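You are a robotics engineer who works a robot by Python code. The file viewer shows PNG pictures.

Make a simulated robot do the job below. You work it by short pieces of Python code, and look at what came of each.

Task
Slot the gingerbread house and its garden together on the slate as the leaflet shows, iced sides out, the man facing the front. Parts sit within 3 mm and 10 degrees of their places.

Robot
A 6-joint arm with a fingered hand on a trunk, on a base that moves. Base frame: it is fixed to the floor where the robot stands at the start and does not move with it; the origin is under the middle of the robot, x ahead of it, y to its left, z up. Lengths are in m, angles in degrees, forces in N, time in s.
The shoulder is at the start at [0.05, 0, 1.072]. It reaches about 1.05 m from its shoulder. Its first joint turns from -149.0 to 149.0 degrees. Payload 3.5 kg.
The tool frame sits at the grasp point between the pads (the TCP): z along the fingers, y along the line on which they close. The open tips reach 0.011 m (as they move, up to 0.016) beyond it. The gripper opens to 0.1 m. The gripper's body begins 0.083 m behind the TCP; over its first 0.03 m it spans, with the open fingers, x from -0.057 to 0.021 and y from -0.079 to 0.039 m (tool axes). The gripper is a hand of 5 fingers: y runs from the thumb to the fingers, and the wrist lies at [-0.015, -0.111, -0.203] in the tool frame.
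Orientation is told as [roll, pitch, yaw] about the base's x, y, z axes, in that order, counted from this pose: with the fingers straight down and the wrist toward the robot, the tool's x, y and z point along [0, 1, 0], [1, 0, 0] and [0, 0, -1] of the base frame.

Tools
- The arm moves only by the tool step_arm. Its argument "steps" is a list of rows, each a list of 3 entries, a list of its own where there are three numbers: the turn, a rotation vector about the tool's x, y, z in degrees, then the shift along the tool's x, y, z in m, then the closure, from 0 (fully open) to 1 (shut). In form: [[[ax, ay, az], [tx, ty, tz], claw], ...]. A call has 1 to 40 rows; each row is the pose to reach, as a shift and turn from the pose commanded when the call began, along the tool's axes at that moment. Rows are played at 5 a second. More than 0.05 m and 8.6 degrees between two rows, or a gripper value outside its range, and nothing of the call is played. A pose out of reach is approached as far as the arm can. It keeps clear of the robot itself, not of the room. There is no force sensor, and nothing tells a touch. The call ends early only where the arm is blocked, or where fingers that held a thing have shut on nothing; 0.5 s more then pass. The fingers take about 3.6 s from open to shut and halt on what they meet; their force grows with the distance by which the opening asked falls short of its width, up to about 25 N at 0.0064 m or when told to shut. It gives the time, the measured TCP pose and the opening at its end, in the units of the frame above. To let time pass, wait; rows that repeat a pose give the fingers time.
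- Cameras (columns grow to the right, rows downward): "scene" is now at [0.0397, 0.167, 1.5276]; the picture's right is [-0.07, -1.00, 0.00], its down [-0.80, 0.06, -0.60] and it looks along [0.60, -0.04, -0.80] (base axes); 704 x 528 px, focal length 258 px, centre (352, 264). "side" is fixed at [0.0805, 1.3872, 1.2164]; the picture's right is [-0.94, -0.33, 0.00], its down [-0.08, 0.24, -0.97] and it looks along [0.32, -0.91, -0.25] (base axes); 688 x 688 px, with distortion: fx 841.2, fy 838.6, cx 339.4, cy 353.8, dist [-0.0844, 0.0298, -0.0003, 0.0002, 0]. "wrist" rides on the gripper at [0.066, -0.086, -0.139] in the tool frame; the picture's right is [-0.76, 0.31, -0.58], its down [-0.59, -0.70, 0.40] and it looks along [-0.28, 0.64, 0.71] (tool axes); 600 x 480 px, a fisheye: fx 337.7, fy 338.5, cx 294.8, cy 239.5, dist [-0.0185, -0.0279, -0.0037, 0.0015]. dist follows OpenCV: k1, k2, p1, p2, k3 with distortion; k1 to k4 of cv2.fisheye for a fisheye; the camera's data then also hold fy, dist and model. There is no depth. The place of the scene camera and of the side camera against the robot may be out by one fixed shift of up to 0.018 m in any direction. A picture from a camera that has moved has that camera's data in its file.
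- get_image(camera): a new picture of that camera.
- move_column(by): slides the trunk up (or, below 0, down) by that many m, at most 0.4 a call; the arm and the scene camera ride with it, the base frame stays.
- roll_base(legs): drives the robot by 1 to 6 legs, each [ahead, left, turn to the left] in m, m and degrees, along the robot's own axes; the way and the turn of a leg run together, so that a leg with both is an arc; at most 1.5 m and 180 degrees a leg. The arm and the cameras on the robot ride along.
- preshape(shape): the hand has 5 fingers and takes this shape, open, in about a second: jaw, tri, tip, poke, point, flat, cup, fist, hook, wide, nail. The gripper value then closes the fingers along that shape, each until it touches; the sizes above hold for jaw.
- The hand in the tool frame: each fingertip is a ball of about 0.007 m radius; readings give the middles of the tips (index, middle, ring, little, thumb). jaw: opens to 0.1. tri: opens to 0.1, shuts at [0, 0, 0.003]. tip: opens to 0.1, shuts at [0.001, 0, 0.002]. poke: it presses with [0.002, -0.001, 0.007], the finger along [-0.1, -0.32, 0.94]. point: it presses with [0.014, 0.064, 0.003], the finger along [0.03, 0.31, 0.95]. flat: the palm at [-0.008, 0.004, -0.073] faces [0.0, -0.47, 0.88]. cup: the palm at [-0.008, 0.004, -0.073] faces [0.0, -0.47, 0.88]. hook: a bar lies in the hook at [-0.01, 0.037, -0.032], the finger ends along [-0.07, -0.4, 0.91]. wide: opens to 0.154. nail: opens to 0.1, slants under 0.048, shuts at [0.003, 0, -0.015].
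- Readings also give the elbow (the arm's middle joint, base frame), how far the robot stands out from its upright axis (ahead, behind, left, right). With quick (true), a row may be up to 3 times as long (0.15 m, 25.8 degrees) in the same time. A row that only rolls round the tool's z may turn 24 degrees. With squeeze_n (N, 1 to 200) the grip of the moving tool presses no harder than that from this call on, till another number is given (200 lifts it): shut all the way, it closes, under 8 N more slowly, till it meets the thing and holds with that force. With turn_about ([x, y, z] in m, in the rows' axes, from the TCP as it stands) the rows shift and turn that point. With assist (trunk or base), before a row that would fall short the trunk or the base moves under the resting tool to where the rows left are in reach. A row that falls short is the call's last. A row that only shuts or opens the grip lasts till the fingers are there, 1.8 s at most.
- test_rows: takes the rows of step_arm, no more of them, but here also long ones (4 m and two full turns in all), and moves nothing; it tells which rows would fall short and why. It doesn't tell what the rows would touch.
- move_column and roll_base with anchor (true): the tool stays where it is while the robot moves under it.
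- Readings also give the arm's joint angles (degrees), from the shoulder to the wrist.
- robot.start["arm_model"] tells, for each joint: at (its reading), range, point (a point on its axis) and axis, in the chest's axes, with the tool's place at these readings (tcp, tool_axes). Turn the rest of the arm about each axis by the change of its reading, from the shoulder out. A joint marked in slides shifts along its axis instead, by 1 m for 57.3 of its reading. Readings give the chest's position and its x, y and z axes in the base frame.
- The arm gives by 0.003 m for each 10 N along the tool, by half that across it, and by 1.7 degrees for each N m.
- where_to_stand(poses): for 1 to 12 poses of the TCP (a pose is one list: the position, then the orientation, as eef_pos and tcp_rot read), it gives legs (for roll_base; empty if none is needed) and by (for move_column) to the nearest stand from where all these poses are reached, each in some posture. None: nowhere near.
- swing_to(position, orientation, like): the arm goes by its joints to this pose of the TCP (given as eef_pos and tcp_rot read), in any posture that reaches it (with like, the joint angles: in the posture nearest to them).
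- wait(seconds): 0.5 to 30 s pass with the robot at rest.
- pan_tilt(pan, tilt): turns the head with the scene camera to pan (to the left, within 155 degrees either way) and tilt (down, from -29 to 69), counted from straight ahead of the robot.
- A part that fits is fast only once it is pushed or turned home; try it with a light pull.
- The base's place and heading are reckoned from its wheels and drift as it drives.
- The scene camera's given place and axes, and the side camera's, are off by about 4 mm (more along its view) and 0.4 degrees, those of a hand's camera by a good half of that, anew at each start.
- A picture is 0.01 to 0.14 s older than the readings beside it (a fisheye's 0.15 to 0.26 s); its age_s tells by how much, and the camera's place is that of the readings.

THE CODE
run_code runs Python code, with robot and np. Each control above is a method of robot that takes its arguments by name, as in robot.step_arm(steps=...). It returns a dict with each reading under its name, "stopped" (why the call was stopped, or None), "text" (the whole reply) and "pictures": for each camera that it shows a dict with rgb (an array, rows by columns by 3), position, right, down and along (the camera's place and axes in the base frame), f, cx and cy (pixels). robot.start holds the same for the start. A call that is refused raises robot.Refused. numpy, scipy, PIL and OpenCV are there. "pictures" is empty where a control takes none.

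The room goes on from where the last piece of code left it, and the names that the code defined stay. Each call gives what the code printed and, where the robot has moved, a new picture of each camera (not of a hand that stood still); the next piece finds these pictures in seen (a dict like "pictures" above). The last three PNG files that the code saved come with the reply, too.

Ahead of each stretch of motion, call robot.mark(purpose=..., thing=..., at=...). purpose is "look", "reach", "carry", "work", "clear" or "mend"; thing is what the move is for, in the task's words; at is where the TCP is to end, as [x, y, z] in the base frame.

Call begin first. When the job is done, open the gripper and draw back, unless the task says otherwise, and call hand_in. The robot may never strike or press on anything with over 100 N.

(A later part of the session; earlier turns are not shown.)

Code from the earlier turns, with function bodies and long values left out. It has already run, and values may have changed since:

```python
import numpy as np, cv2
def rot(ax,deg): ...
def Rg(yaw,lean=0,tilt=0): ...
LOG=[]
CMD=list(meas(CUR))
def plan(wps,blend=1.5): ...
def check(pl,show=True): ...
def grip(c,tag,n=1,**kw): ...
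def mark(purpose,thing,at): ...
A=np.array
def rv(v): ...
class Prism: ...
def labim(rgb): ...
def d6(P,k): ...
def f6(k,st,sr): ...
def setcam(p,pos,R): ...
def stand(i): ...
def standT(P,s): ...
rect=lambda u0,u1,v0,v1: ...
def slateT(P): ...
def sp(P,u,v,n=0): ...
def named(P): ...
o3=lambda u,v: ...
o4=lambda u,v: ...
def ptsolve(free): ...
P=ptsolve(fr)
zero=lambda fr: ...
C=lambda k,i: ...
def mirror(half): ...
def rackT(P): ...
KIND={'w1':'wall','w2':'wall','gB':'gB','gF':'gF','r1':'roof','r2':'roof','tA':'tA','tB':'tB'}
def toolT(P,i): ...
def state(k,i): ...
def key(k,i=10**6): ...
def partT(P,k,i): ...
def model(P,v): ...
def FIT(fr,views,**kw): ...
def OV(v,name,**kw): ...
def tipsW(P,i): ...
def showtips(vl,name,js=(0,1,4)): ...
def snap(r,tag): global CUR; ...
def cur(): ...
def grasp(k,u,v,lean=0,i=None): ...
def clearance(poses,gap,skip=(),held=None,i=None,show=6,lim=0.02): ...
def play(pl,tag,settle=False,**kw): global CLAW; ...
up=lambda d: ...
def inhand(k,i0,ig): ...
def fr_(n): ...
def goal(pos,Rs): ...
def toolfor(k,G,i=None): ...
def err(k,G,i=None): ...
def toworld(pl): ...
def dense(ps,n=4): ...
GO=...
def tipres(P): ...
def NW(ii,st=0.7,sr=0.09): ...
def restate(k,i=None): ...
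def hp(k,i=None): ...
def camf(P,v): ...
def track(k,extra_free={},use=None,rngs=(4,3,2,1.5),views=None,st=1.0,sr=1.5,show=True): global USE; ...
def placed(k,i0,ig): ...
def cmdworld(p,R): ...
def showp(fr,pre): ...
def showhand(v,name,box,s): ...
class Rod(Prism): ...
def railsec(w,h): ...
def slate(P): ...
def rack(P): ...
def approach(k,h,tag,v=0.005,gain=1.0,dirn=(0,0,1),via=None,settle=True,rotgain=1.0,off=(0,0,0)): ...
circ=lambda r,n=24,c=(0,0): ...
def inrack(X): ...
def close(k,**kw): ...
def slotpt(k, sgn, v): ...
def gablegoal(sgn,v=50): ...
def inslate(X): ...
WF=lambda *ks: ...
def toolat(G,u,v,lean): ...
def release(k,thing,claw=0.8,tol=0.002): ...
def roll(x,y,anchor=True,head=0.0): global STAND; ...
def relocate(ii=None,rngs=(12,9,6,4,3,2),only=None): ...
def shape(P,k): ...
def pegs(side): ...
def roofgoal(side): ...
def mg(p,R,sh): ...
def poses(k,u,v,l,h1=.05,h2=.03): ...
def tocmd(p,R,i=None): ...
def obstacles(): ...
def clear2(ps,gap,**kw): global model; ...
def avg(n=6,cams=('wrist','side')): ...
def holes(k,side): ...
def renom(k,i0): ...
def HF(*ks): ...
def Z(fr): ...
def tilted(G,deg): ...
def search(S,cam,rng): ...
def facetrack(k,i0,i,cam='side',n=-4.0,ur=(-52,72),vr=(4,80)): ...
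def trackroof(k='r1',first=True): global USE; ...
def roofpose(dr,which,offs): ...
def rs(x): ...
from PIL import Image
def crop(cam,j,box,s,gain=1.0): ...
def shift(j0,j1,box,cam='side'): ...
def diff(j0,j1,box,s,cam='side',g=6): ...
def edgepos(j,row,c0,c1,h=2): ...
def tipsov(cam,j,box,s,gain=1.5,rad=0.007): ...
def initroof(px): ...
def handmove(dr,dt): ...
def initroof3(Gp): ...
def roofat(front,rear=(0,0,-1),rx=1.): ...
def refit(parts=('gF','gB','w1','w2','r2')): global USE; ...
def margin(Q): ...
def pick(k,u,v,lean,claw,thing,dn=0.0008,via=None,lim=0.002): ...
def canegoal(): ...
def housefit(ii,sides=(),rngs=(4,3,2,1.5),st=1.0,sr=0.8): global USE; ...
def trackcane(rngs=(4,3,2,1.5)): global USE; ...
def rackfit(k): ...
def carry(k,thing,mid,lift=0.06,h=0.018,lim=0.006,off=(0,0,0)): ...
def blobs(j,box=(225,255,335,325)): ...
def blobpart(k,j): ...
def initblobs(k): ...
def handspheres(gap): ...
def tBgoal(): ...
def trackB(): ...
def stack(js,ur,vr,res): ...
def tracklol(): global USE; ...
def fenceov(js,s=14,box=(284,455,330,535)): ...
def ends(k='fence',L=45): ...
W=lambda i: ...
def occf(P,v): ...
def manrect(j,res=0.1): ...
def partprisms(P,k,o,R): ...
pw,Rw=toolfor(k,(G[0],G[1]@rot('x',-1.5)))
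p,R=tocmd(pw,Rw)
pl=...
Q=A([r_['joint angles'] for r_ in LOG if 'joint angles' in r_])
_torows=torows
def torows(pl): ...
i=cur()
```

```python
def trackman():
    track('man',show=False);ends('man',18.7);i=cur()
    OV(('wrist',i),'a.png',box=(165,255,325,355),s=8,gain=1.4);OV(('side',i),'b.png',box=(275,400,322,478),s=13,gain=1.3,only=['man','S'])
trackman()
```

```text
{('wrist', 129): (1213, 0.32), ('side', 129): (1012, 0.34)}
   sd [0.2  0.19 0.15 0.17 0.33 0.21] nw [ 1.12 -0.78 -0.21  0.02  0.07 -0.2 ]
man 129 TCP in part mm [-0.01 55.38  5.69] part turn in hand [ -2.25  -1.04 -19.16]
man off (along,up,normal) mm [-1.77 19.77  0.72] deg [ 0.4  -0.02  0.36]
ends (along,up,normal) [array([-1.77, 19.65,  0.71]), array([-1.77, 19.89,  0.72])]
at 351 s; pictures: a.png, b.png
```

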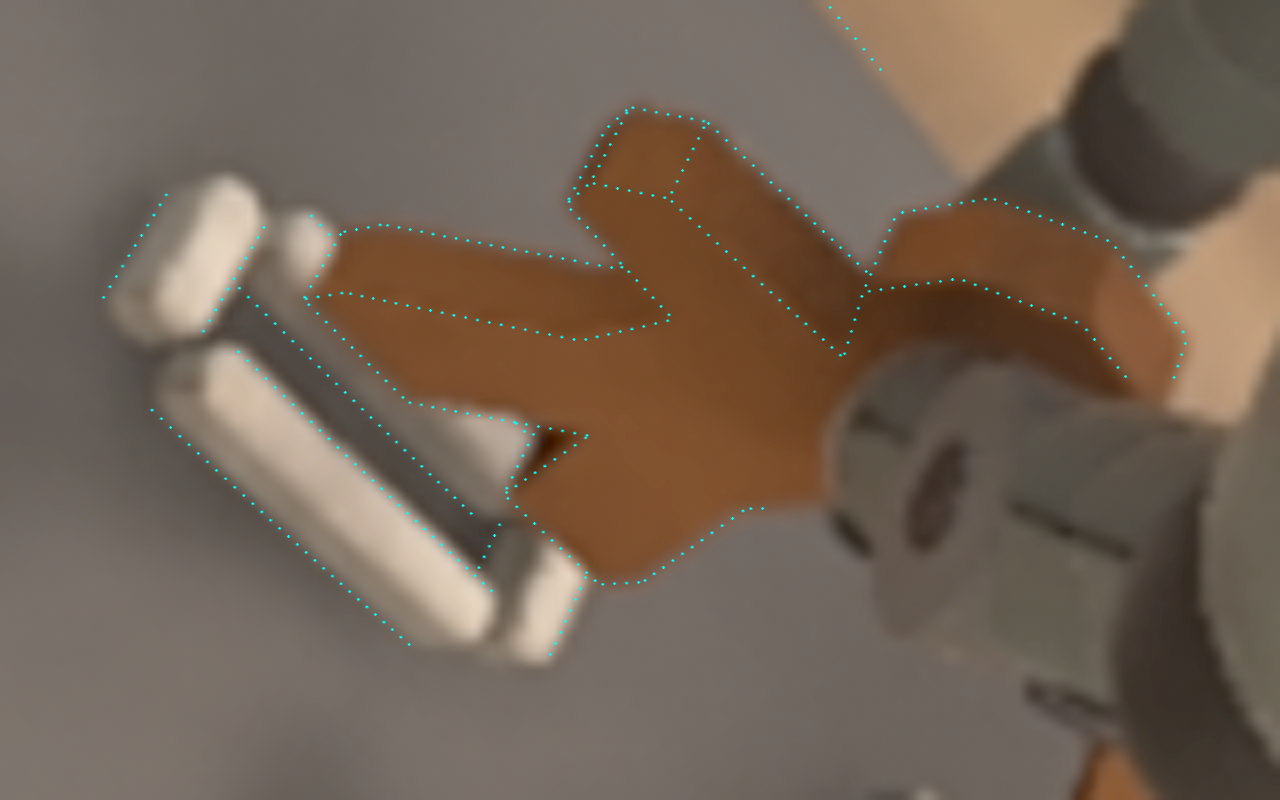

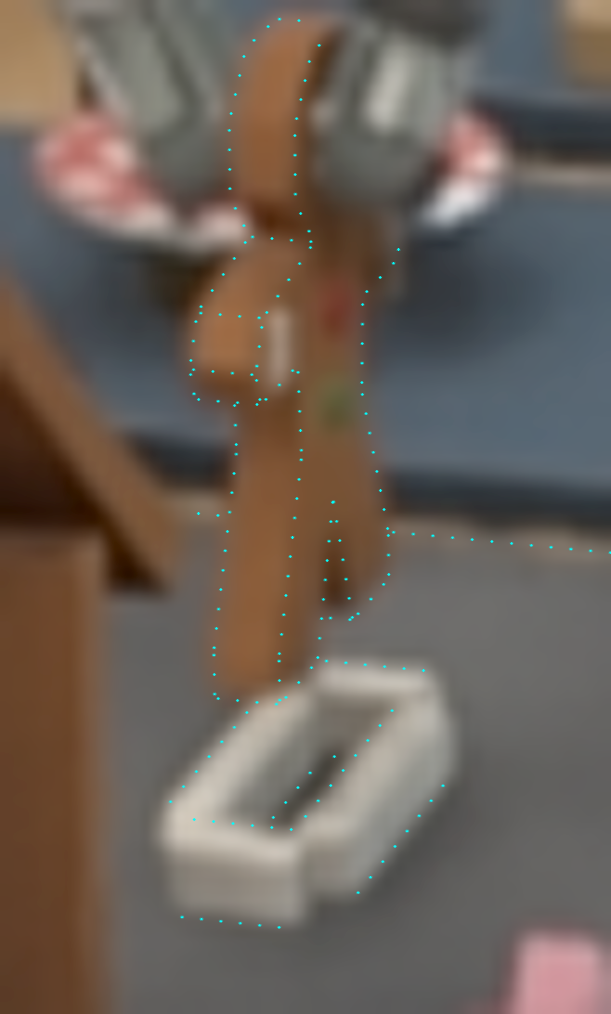

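```python
frm={q:0.5 for q in('M.u','M.v','M.s')}
FIT(frm,[('wrist',j) for j in(106,109,111,112,123,129)]+[('side',123)],only=['S'],rngs=(2,1.5),crease=0.3,prior={q:P[q] for q in frm});err('man',GO['man']())
approach('man',0.0095,'man at rails',v=0.003,via=0.013,rotgain=0);avg();trackman()
```

```text
{('wrist', 106): (550, 0.17), ('wrist', 109): (559, 0.18), ('wrist', 111): (565, 0.18), ('wrist', 112): (549, 0.18), ('wrist', 123): (375, 0.34), ('wrist', 129): (462, 0.28), ('side', 123): (398, 0.3)}
M.u=65.23(0.05)  M.v=-39.79(0.03)  M.s=45.52(0.11)
man off (along,up,normal) mm [-1.84 19.77  0.7 ] deg [ 0.4  -0.02  0.36]
rows 6 slide 18.4..18.5 j4 33..33 j5 -109..-108 j6 -158..-157
#130 man at rails t 353.1 stopped None [0.4858, 0.443, 0.8769] [-19.5, -2.4, -172.8] gap 0.0129 q [-32.5, 79.7, 0.0, 18.5, 33.1, -108.3, -157.7]
   meas-cmd mm [ 0.4  0.9 -0.3] deg [ 0.12 -0.13 -0.09] chest [-0.0989, -0.0288, 1.2124]
{('wrist', 130): (1180, 0.34), ('side', 130): (1014, 0.34)}
   sd [0.2  0.19 0.14 0.17 0.32 0.22] nw [-0.01 -2.29 -0.61  0.08 -0.03 -0.16]
man 130 TCP in part mm [ 0.09 55.31  5.6 ] part turn in hand [ -2.27  -0.98 -19.27]
man off (along,up,normal) mm [ 0.16 10.12 -0.38] deg [0.42 0.05 0.3 ]
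ends (along,up,normal) [array([ 0.16, 10.03, -0.37]), array([ 0.16, 10.22, -0.4 ])]
at 353 s; pictures: scene, wrist, side, a.png, b.png
```

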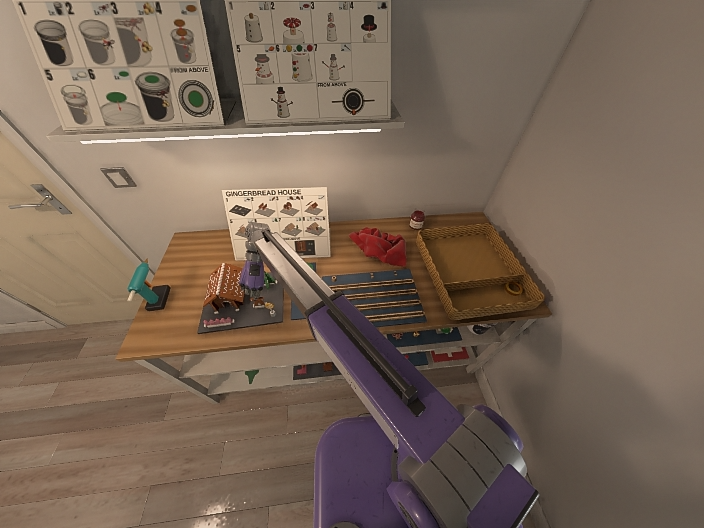

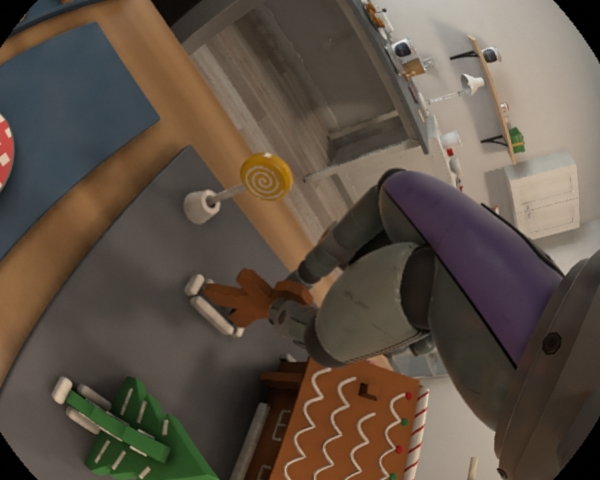

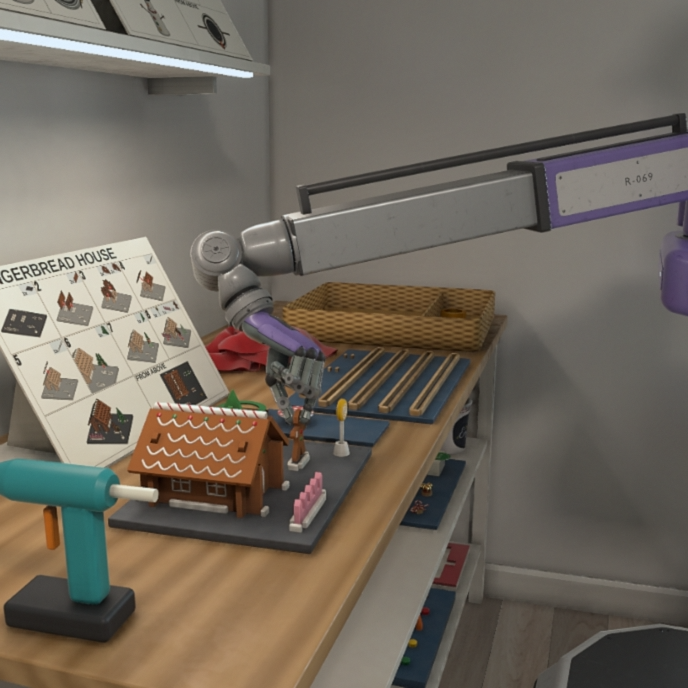

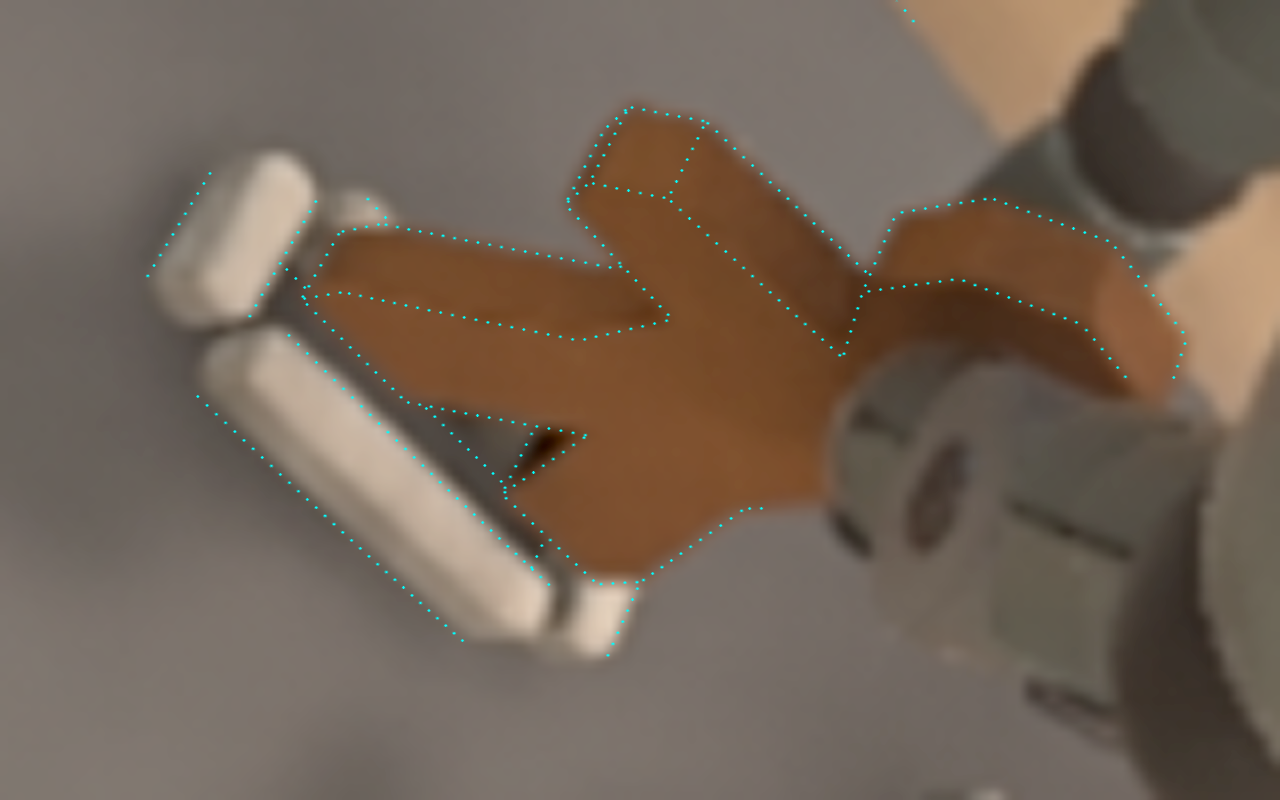

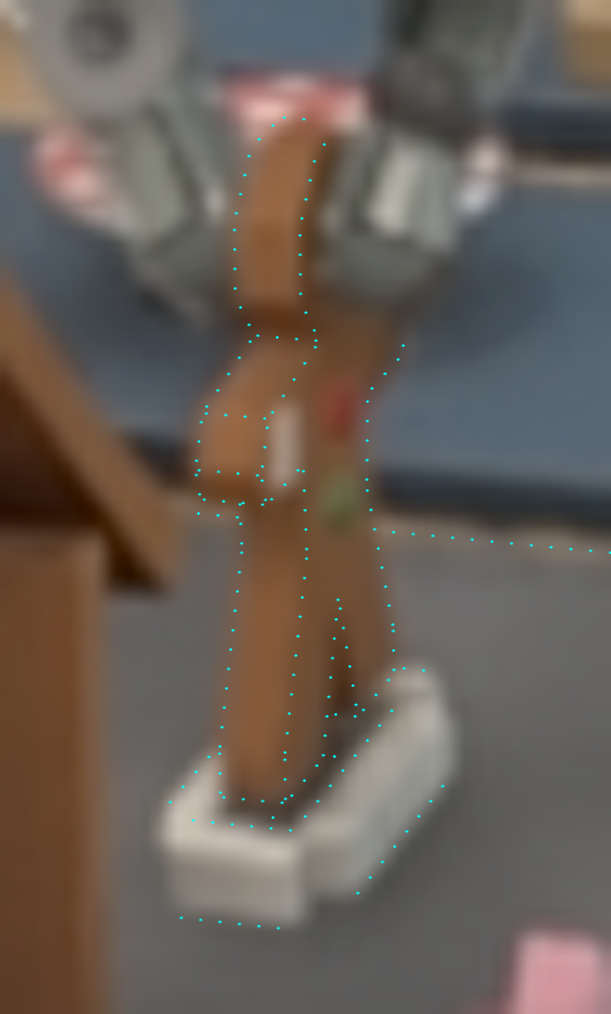

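```python
approach('man',0.003,'man in slot',v=0.002,gain=0.0,rotgain=0);avg();trackman()
print(shift(130,131,(235,266,275,305),'wrist'))
```

```text
rows 5 slide 18.5..18.6 j4 33..33 j5 -108..-108 j6 -158..-158
#131 man in slot t 355.0 stopped None [0.487, 0.4428, 0.8703] [-19.4, -2.5, -172.8] gap 0.0122 q [-32.5, 79.3, 0.0, 18.6, 33.0, -107.9, -158.0]
   meas-cmd mm [1.6 0.7 0.2] deg [ 0.01 -0.04 -0.09] chest [-0.0989, -0.0288, 1.2124]
{('wrist', 131): (1154, 0.33), ('side', 131): (1004, 0.34)}
   sd [0.29 0.22 0.22 0.27 0.4  0.32] nw [ 0.87 -0.65 -0.57  0.03  0.   -0.11]
man 131 TCP in part mm [-0.17 55.61  4.97] part turn in hand [ -1.75  -0.48 -20.  ]
man off (along,up,normal) mm [-0.55  2.61  0.59] deg [ 0.89  0.66 -0.35]
ends (along,up,normal) [array([-0.55,  2.73,  0.81]), array([-0.56,  2.5 ,  0.37])]
(0.982, array([-0.52,  1.12]))
at 355 s; pictures: scene, wrist, side, a.png, b.png
```

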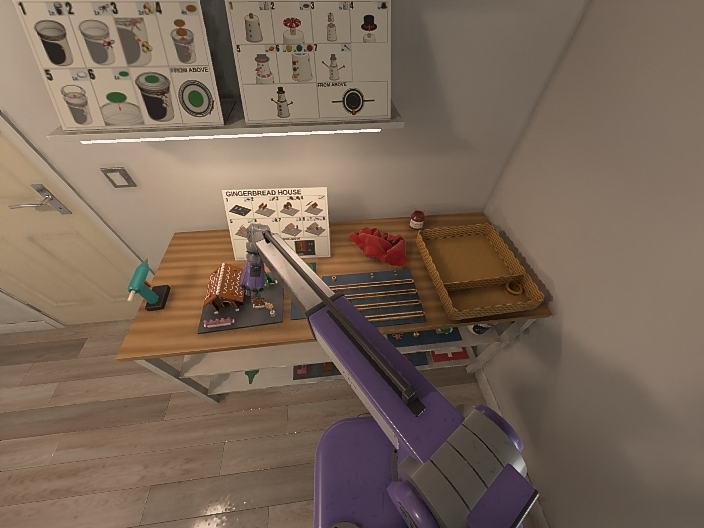

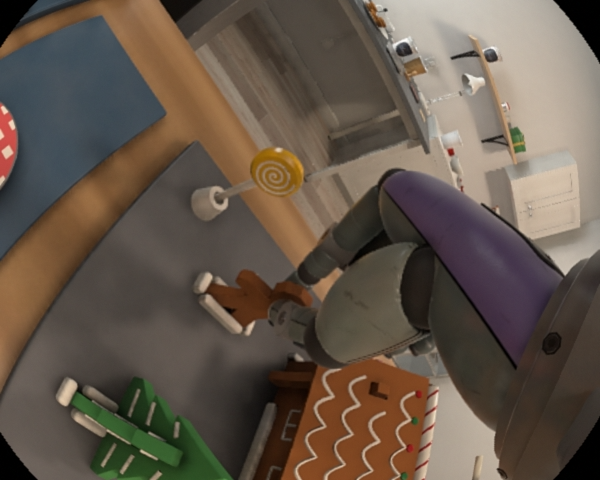

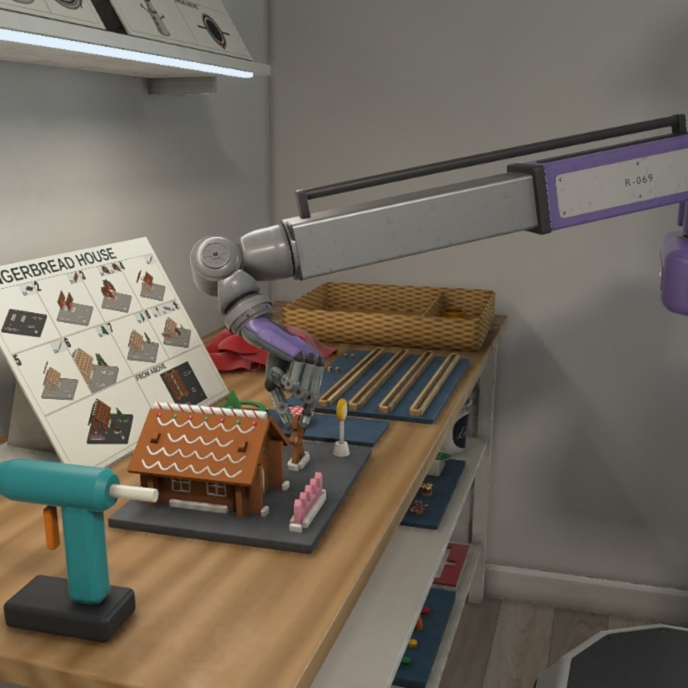

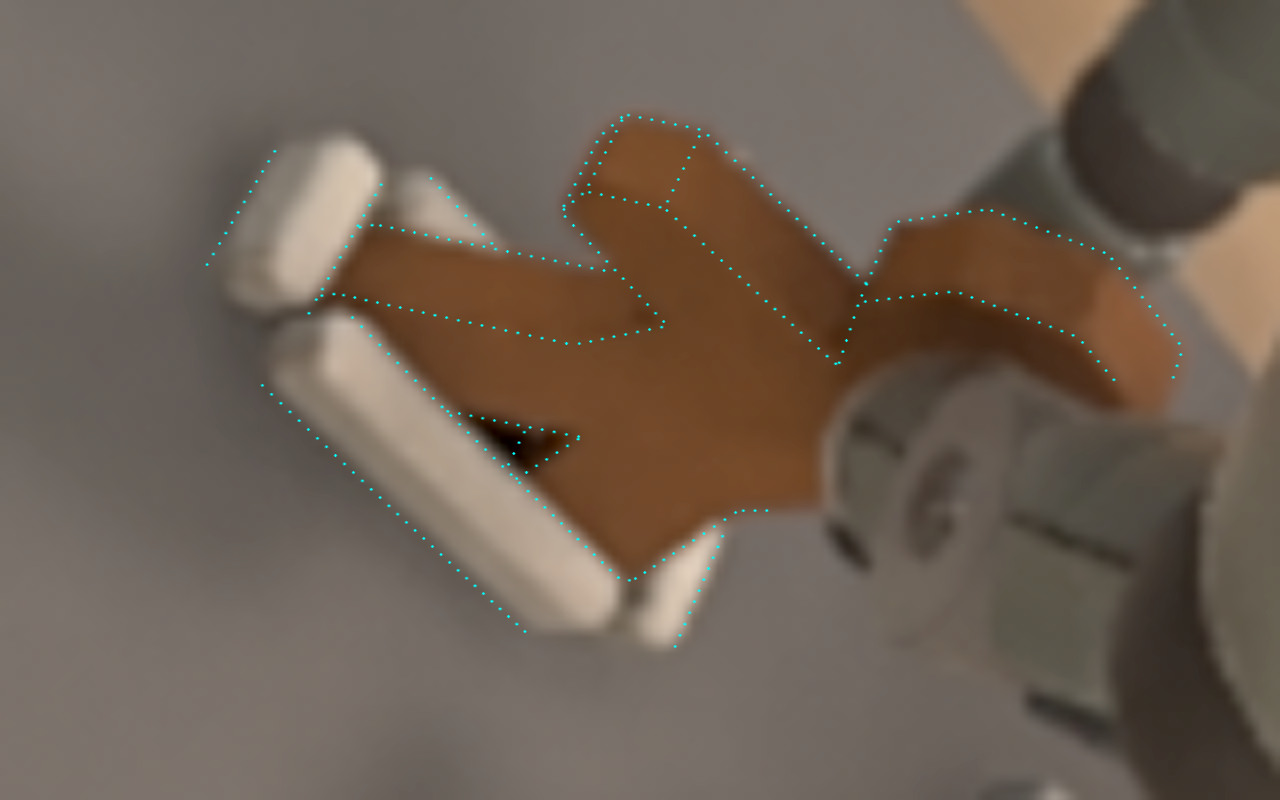

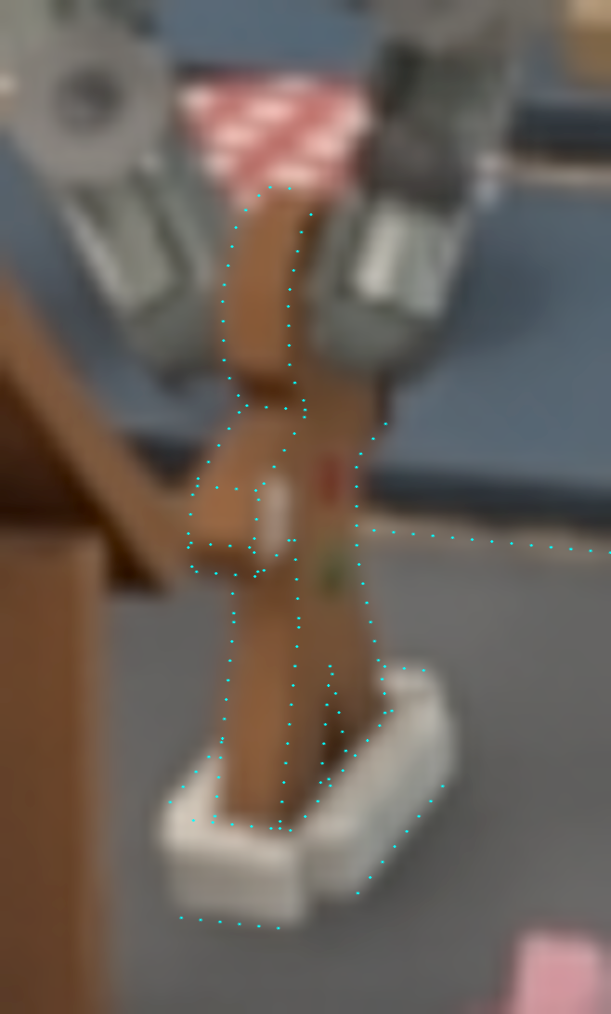

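```python
approach('man',0.0003,'man down',v=0.0015,gain=0.5,rotgain=0);avg();trackman()
print(shift(131,132,(235,266,275,305),'wrist'))
```

```text
rows 3 slide 18.6..18.6 j4 33..33 j5 -108..-108 j6 -158..-158
#132 man down t 356.5 stopped None [0.4866, 0.4418, 0.8657] [-19.5, -2.4, -172.8] gap 0.0122 q [-32.5, 79.1, 0.0, 18.6, 33.0, -107.8, -158.1]
   meas-cmd mm [ 1.5 -0.5 -2.1] deg [ 0.12 -0.13 -0.09] chest [-0.0989, -0.0288, 1.2124]
{('wrist', 132): (1143, 0.33), ('side', 132): (1001, 0.35)}
   sd [0.29 0.23 0.23 0.27 0.41 0.31] nw [ 0.96 -1.95  0.1   0.1  -0.01 -0.07]
man 132 TCP in part mm [-0.3  55.58  4.98] part turn in hand [ -2.25   0.12 -19.9 ]
man off (along,up,normal) mm [-0.39  0.47  0.09] deg [ 0.25  1.14 -0.24]
ends (along,up,normal) [array([-0.39,  0.54,  0.47]), array([-0.4 ,  0.39, -0.28])]
(0.991, array([-0.35,  0.48]))
at 357 s; pictures: scene, wrist, side, a.png, b.png
```

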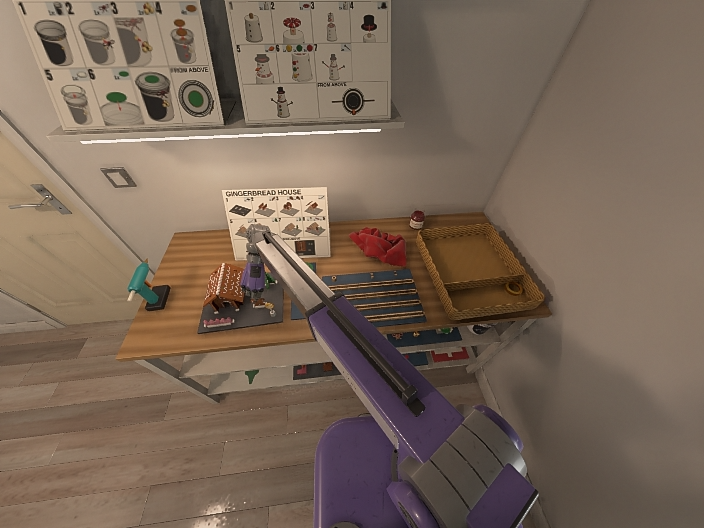

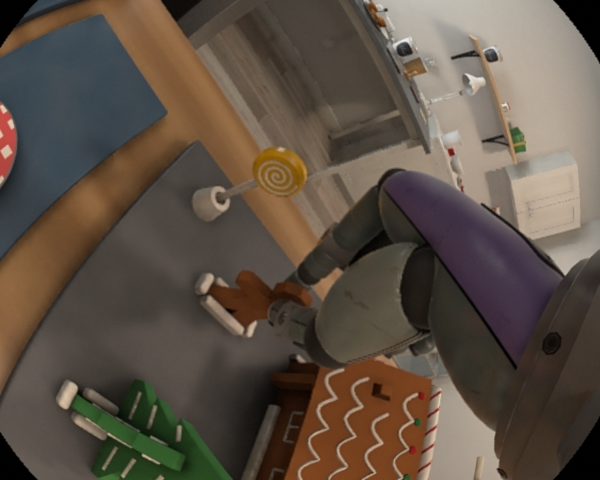

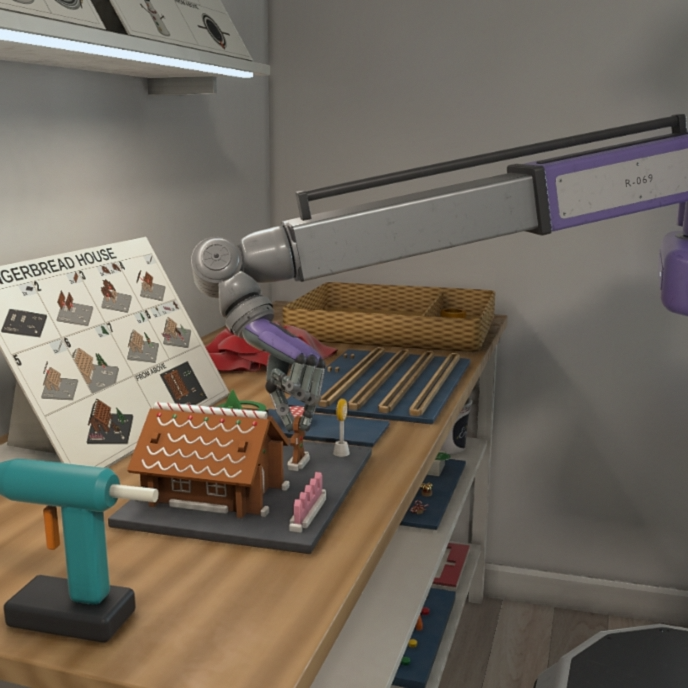

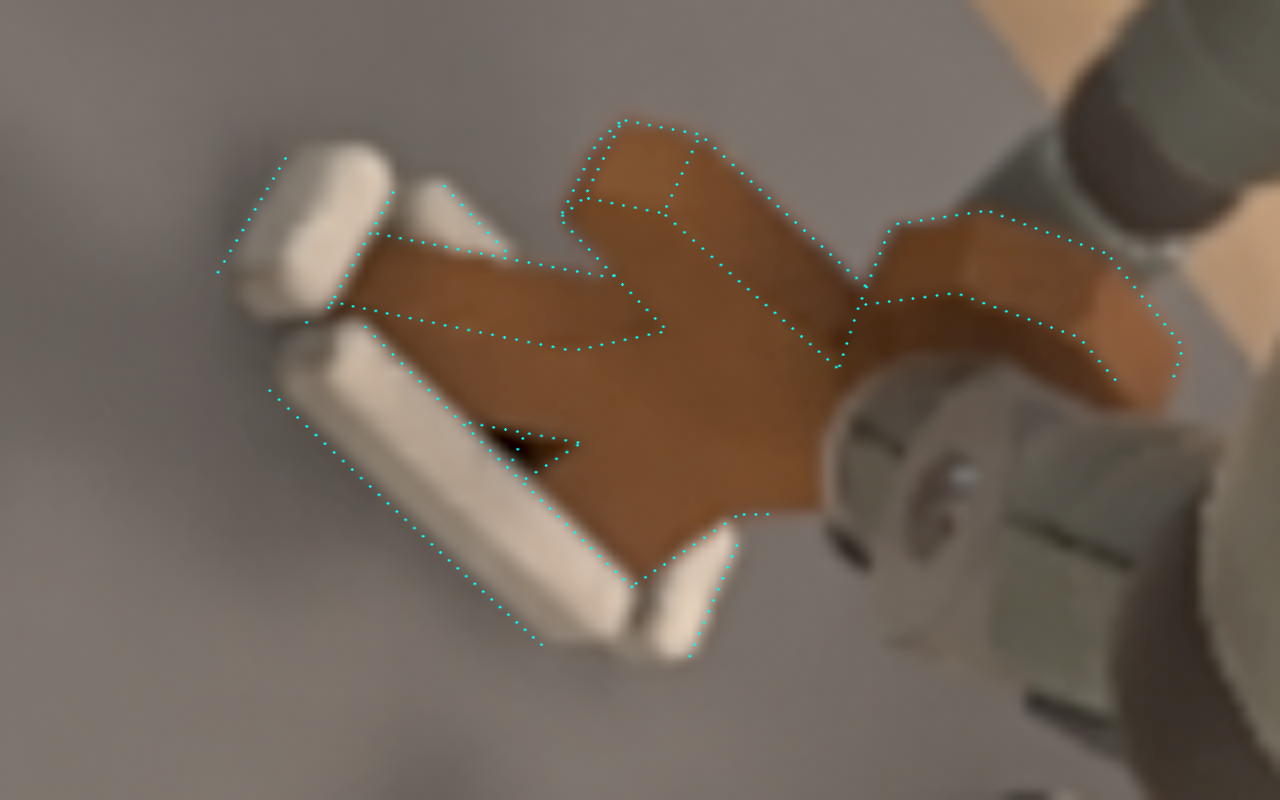

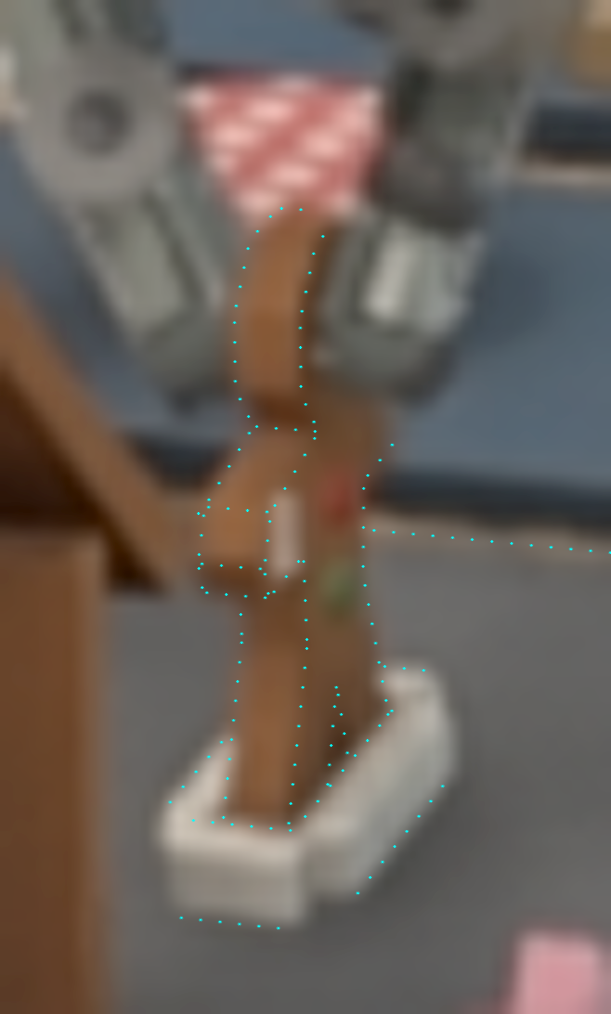

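```python
cc=clear2([toolT(P,cur())],0.033,skip=('man',),lim=0.05);assert min(v[0] for v in cc.values())>0.012
mark('clear','gingerbread man',toolT(P,cur())[0]+up(0.06)); ig=cur()
grip(0.72,'release man',settle=True); avg(); placed('man',cur(),ig); trackman()
```

```text
clearance mm: ['finger-lol 24.8 @0', 'rest-lol 38.3 @0', 'finger-S 39.3 @0', 'thumb-r2 39.9 @0', 'thumb-S 40.1 @0', 'thumb-tB 41.5 @0']
rows 1 slide 18.6..18.6 j4 33..33 j5 -108..-108 j6 -158..-158
#133 release man t 358.8 stopped None [0.4866, 0.4418, 0.8658] [-19.5, -2.4, -172.8] gap 0.0268 q [-32.5, 79.1, 0.0, 18.6, 33.0, -107.8, -158.1]
   meas-cmd mm [ 1.5 -0.5 -2. ] deg [ 0.12 -0.13 -0.09] chest [-0.0989, -0.0289, 1.2124]
   tips [[0.0, 0.0207, 0.0037], [-0.009, -0.0117, -0.0324], [-0.0241, -0.0166, -0.0405], [-0.0334, -0.0165, -0.0487], [-0.0003, -0.0215, 0.0032]]
{('wrist', 133): (1120, 0.32), ('side', 133): (998, 0.33)}
   sd [0.29 0.21 0.23 0.28 0.41 0.31] nw [ 1.09 -1.94  0.08  0.09  0.01 -0.08]
man 133 TCP in part mm [-0.66 56.22  5.44] part turn in hand [ -2.39   1.09 -19.9 ]
man off (along,up,normal) mm [-0.12 -0.1  -0.11] deg [-0.02  2.07 -0.23]
ends (along,up,normal) [array([-0.11, -0.02,  0.56]), array([-0.14, -0.17, -0.79])]
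at 359 s; pictures: scene, wrist, side, a.png, b.png
```

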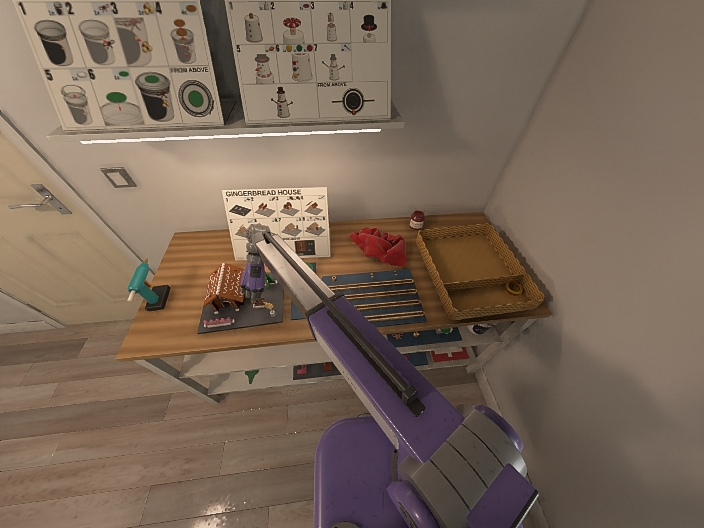

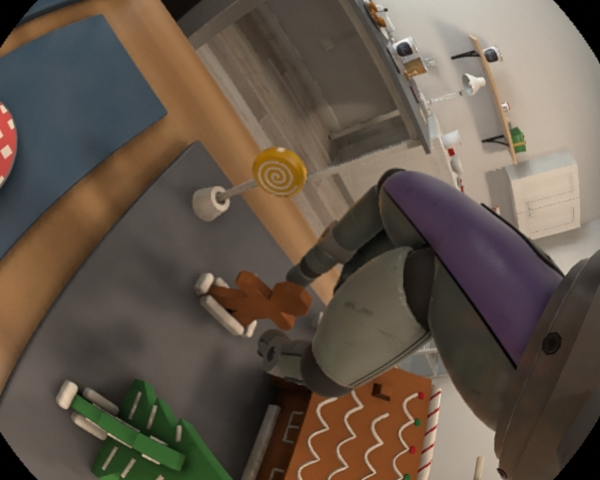

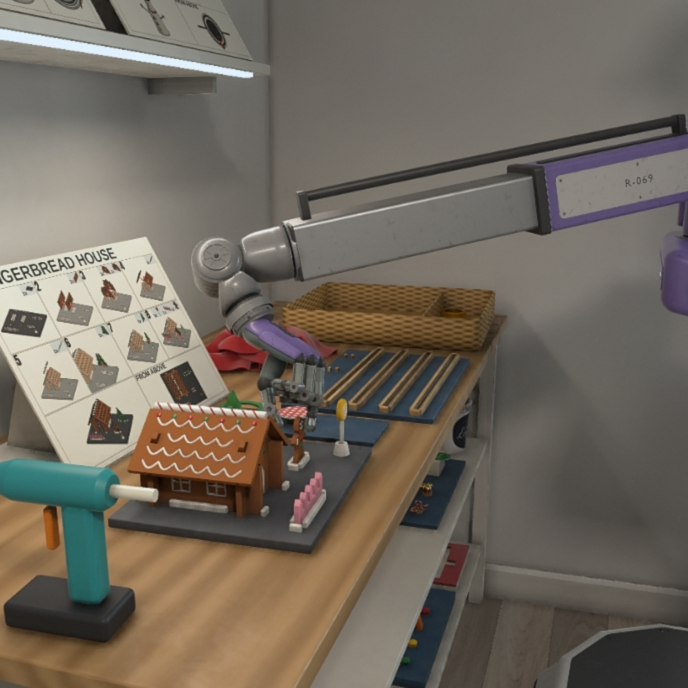

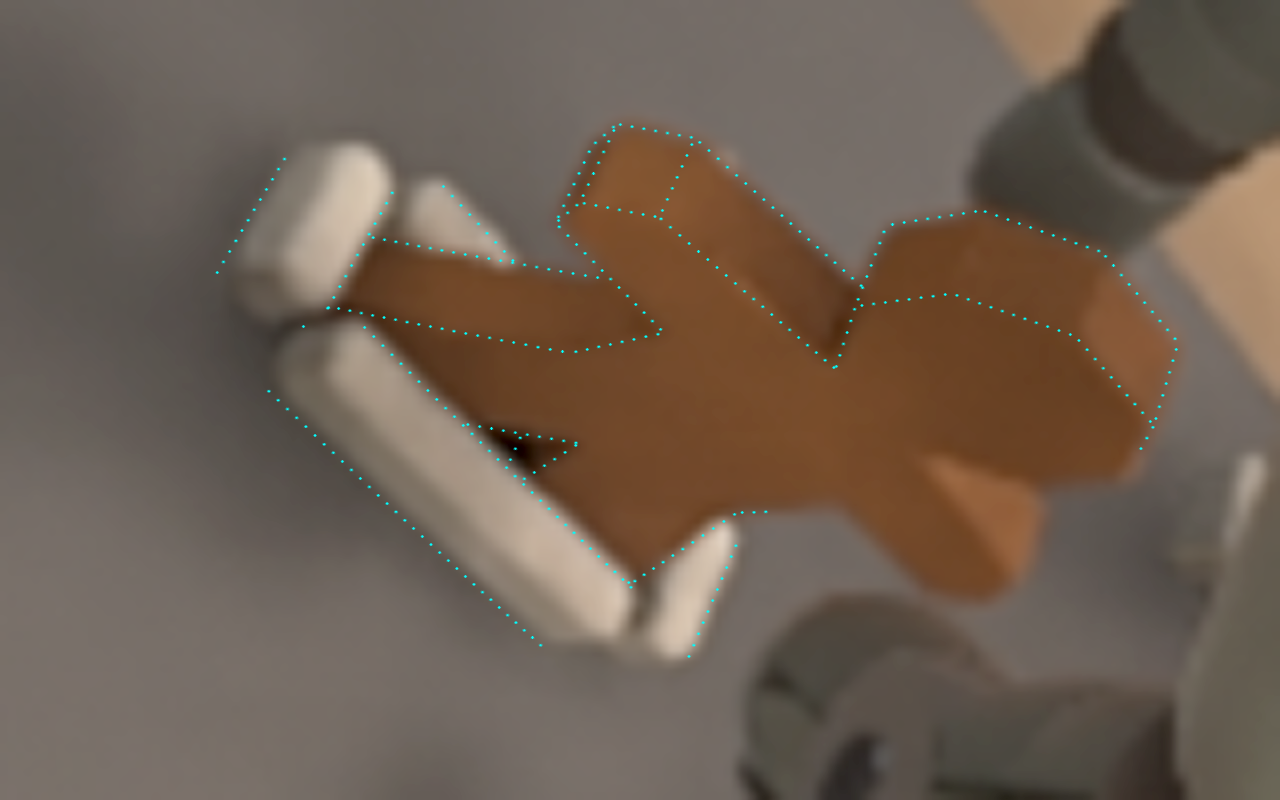

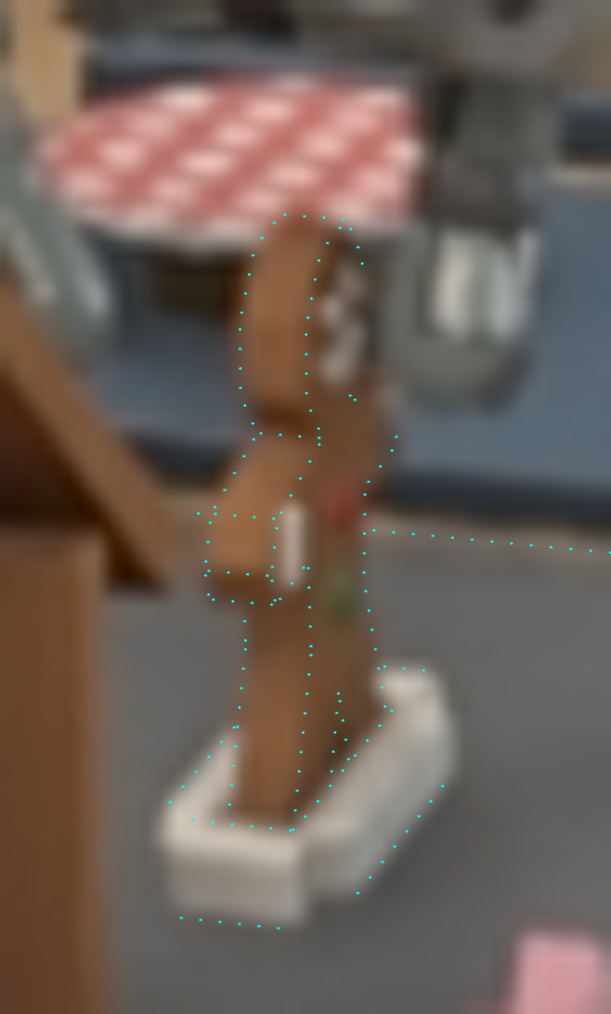

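```python
p0=CMD[0].copy();R0c=CMD[1].copy();fw=A([-0.003,0,0]);pe=A([0.52,0.22,0.99])
pl=plan([(p0+up(.015)+fw,None,0.01),(p0+up(.045)+fw,None,0.02),([0.49,0.41,0.955],rot('z',-18)@R0c,0.035,None,8),(pe,Rg(55,0,0),0.04,0.0,8)],1.8);assert check(pl)
wl=toworld(pl);cc=clear2(dense(wl[:9]),0.027,lim=0.05);assert min(v[0] for v in cc.values())>0.002
cc=clear2(dense(wl[8:]),0.1,lim=0.08);assert min(v[0] for v in cc.values())>0.02
tt=robot.test_rows(steps=torows(pl))['text'];print(tt);assert 'every row is in reach' in tt
mark('clear','gingerbread man',wl[-1][0]);play(pl,'drawn back',settle=True);avg(n=8,cams=('wrist','side','scene'))
Image.fromarray(crop('wrist',cur(),(0,0,400,330),3.5,1.2)).save('a.png');Image.fromarray(crop('side',cur(),(100,375,390,560),5,1.2)).save('b.png');Image.fromarray(crop('scene',cur(),(185,250,300,340),10,1.3)).save('c.png')
```

```text
rows 22 slide 3.4..18.5 j4 26..45 j5 -110..-60 j6 -158..-46
clearance mm: ['finger-man 5.0 @0', 'thumb-man 12.5 @4', 'rest-man 15.9 @0', 'finger-lol 26.8 @0', 'rest-lol 39.9 @0', 'thumb-r2 40.2 @0']
clearance mm: ['finger-lol 69.7 @0']
every row is in reach
fingertips at the last pose, as now bent (base frame): [[0.532, 0.238, 0.986], [0.52, 0.206, 1.023], [0.529, 0.193, 1.031], [0.537, 0.189, 1.039], [0.507, 0.203, 0.987]]
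rows 22 slide 3.4..18.5 j4 26..45 j5 -110..-60 j6 -158..-46
#134 drawn back t 364.1 stopped None [0.5194, 0.2208, 0.99] [-0.1, 0.0, 55.0] gap 0.1001 q [-15.4, 87.9, 0.0, 3.4, 26.0, -60.1, -46.5]
   meas-cmd mm [-0.6  0.8  0. ] deg [-0.06 -0.08 -0.  ] chest [-0.0996, -0.0287, 1.2125]
at 364 s; pictures: scene, wrist, side, a.png, b.png, c.png
```

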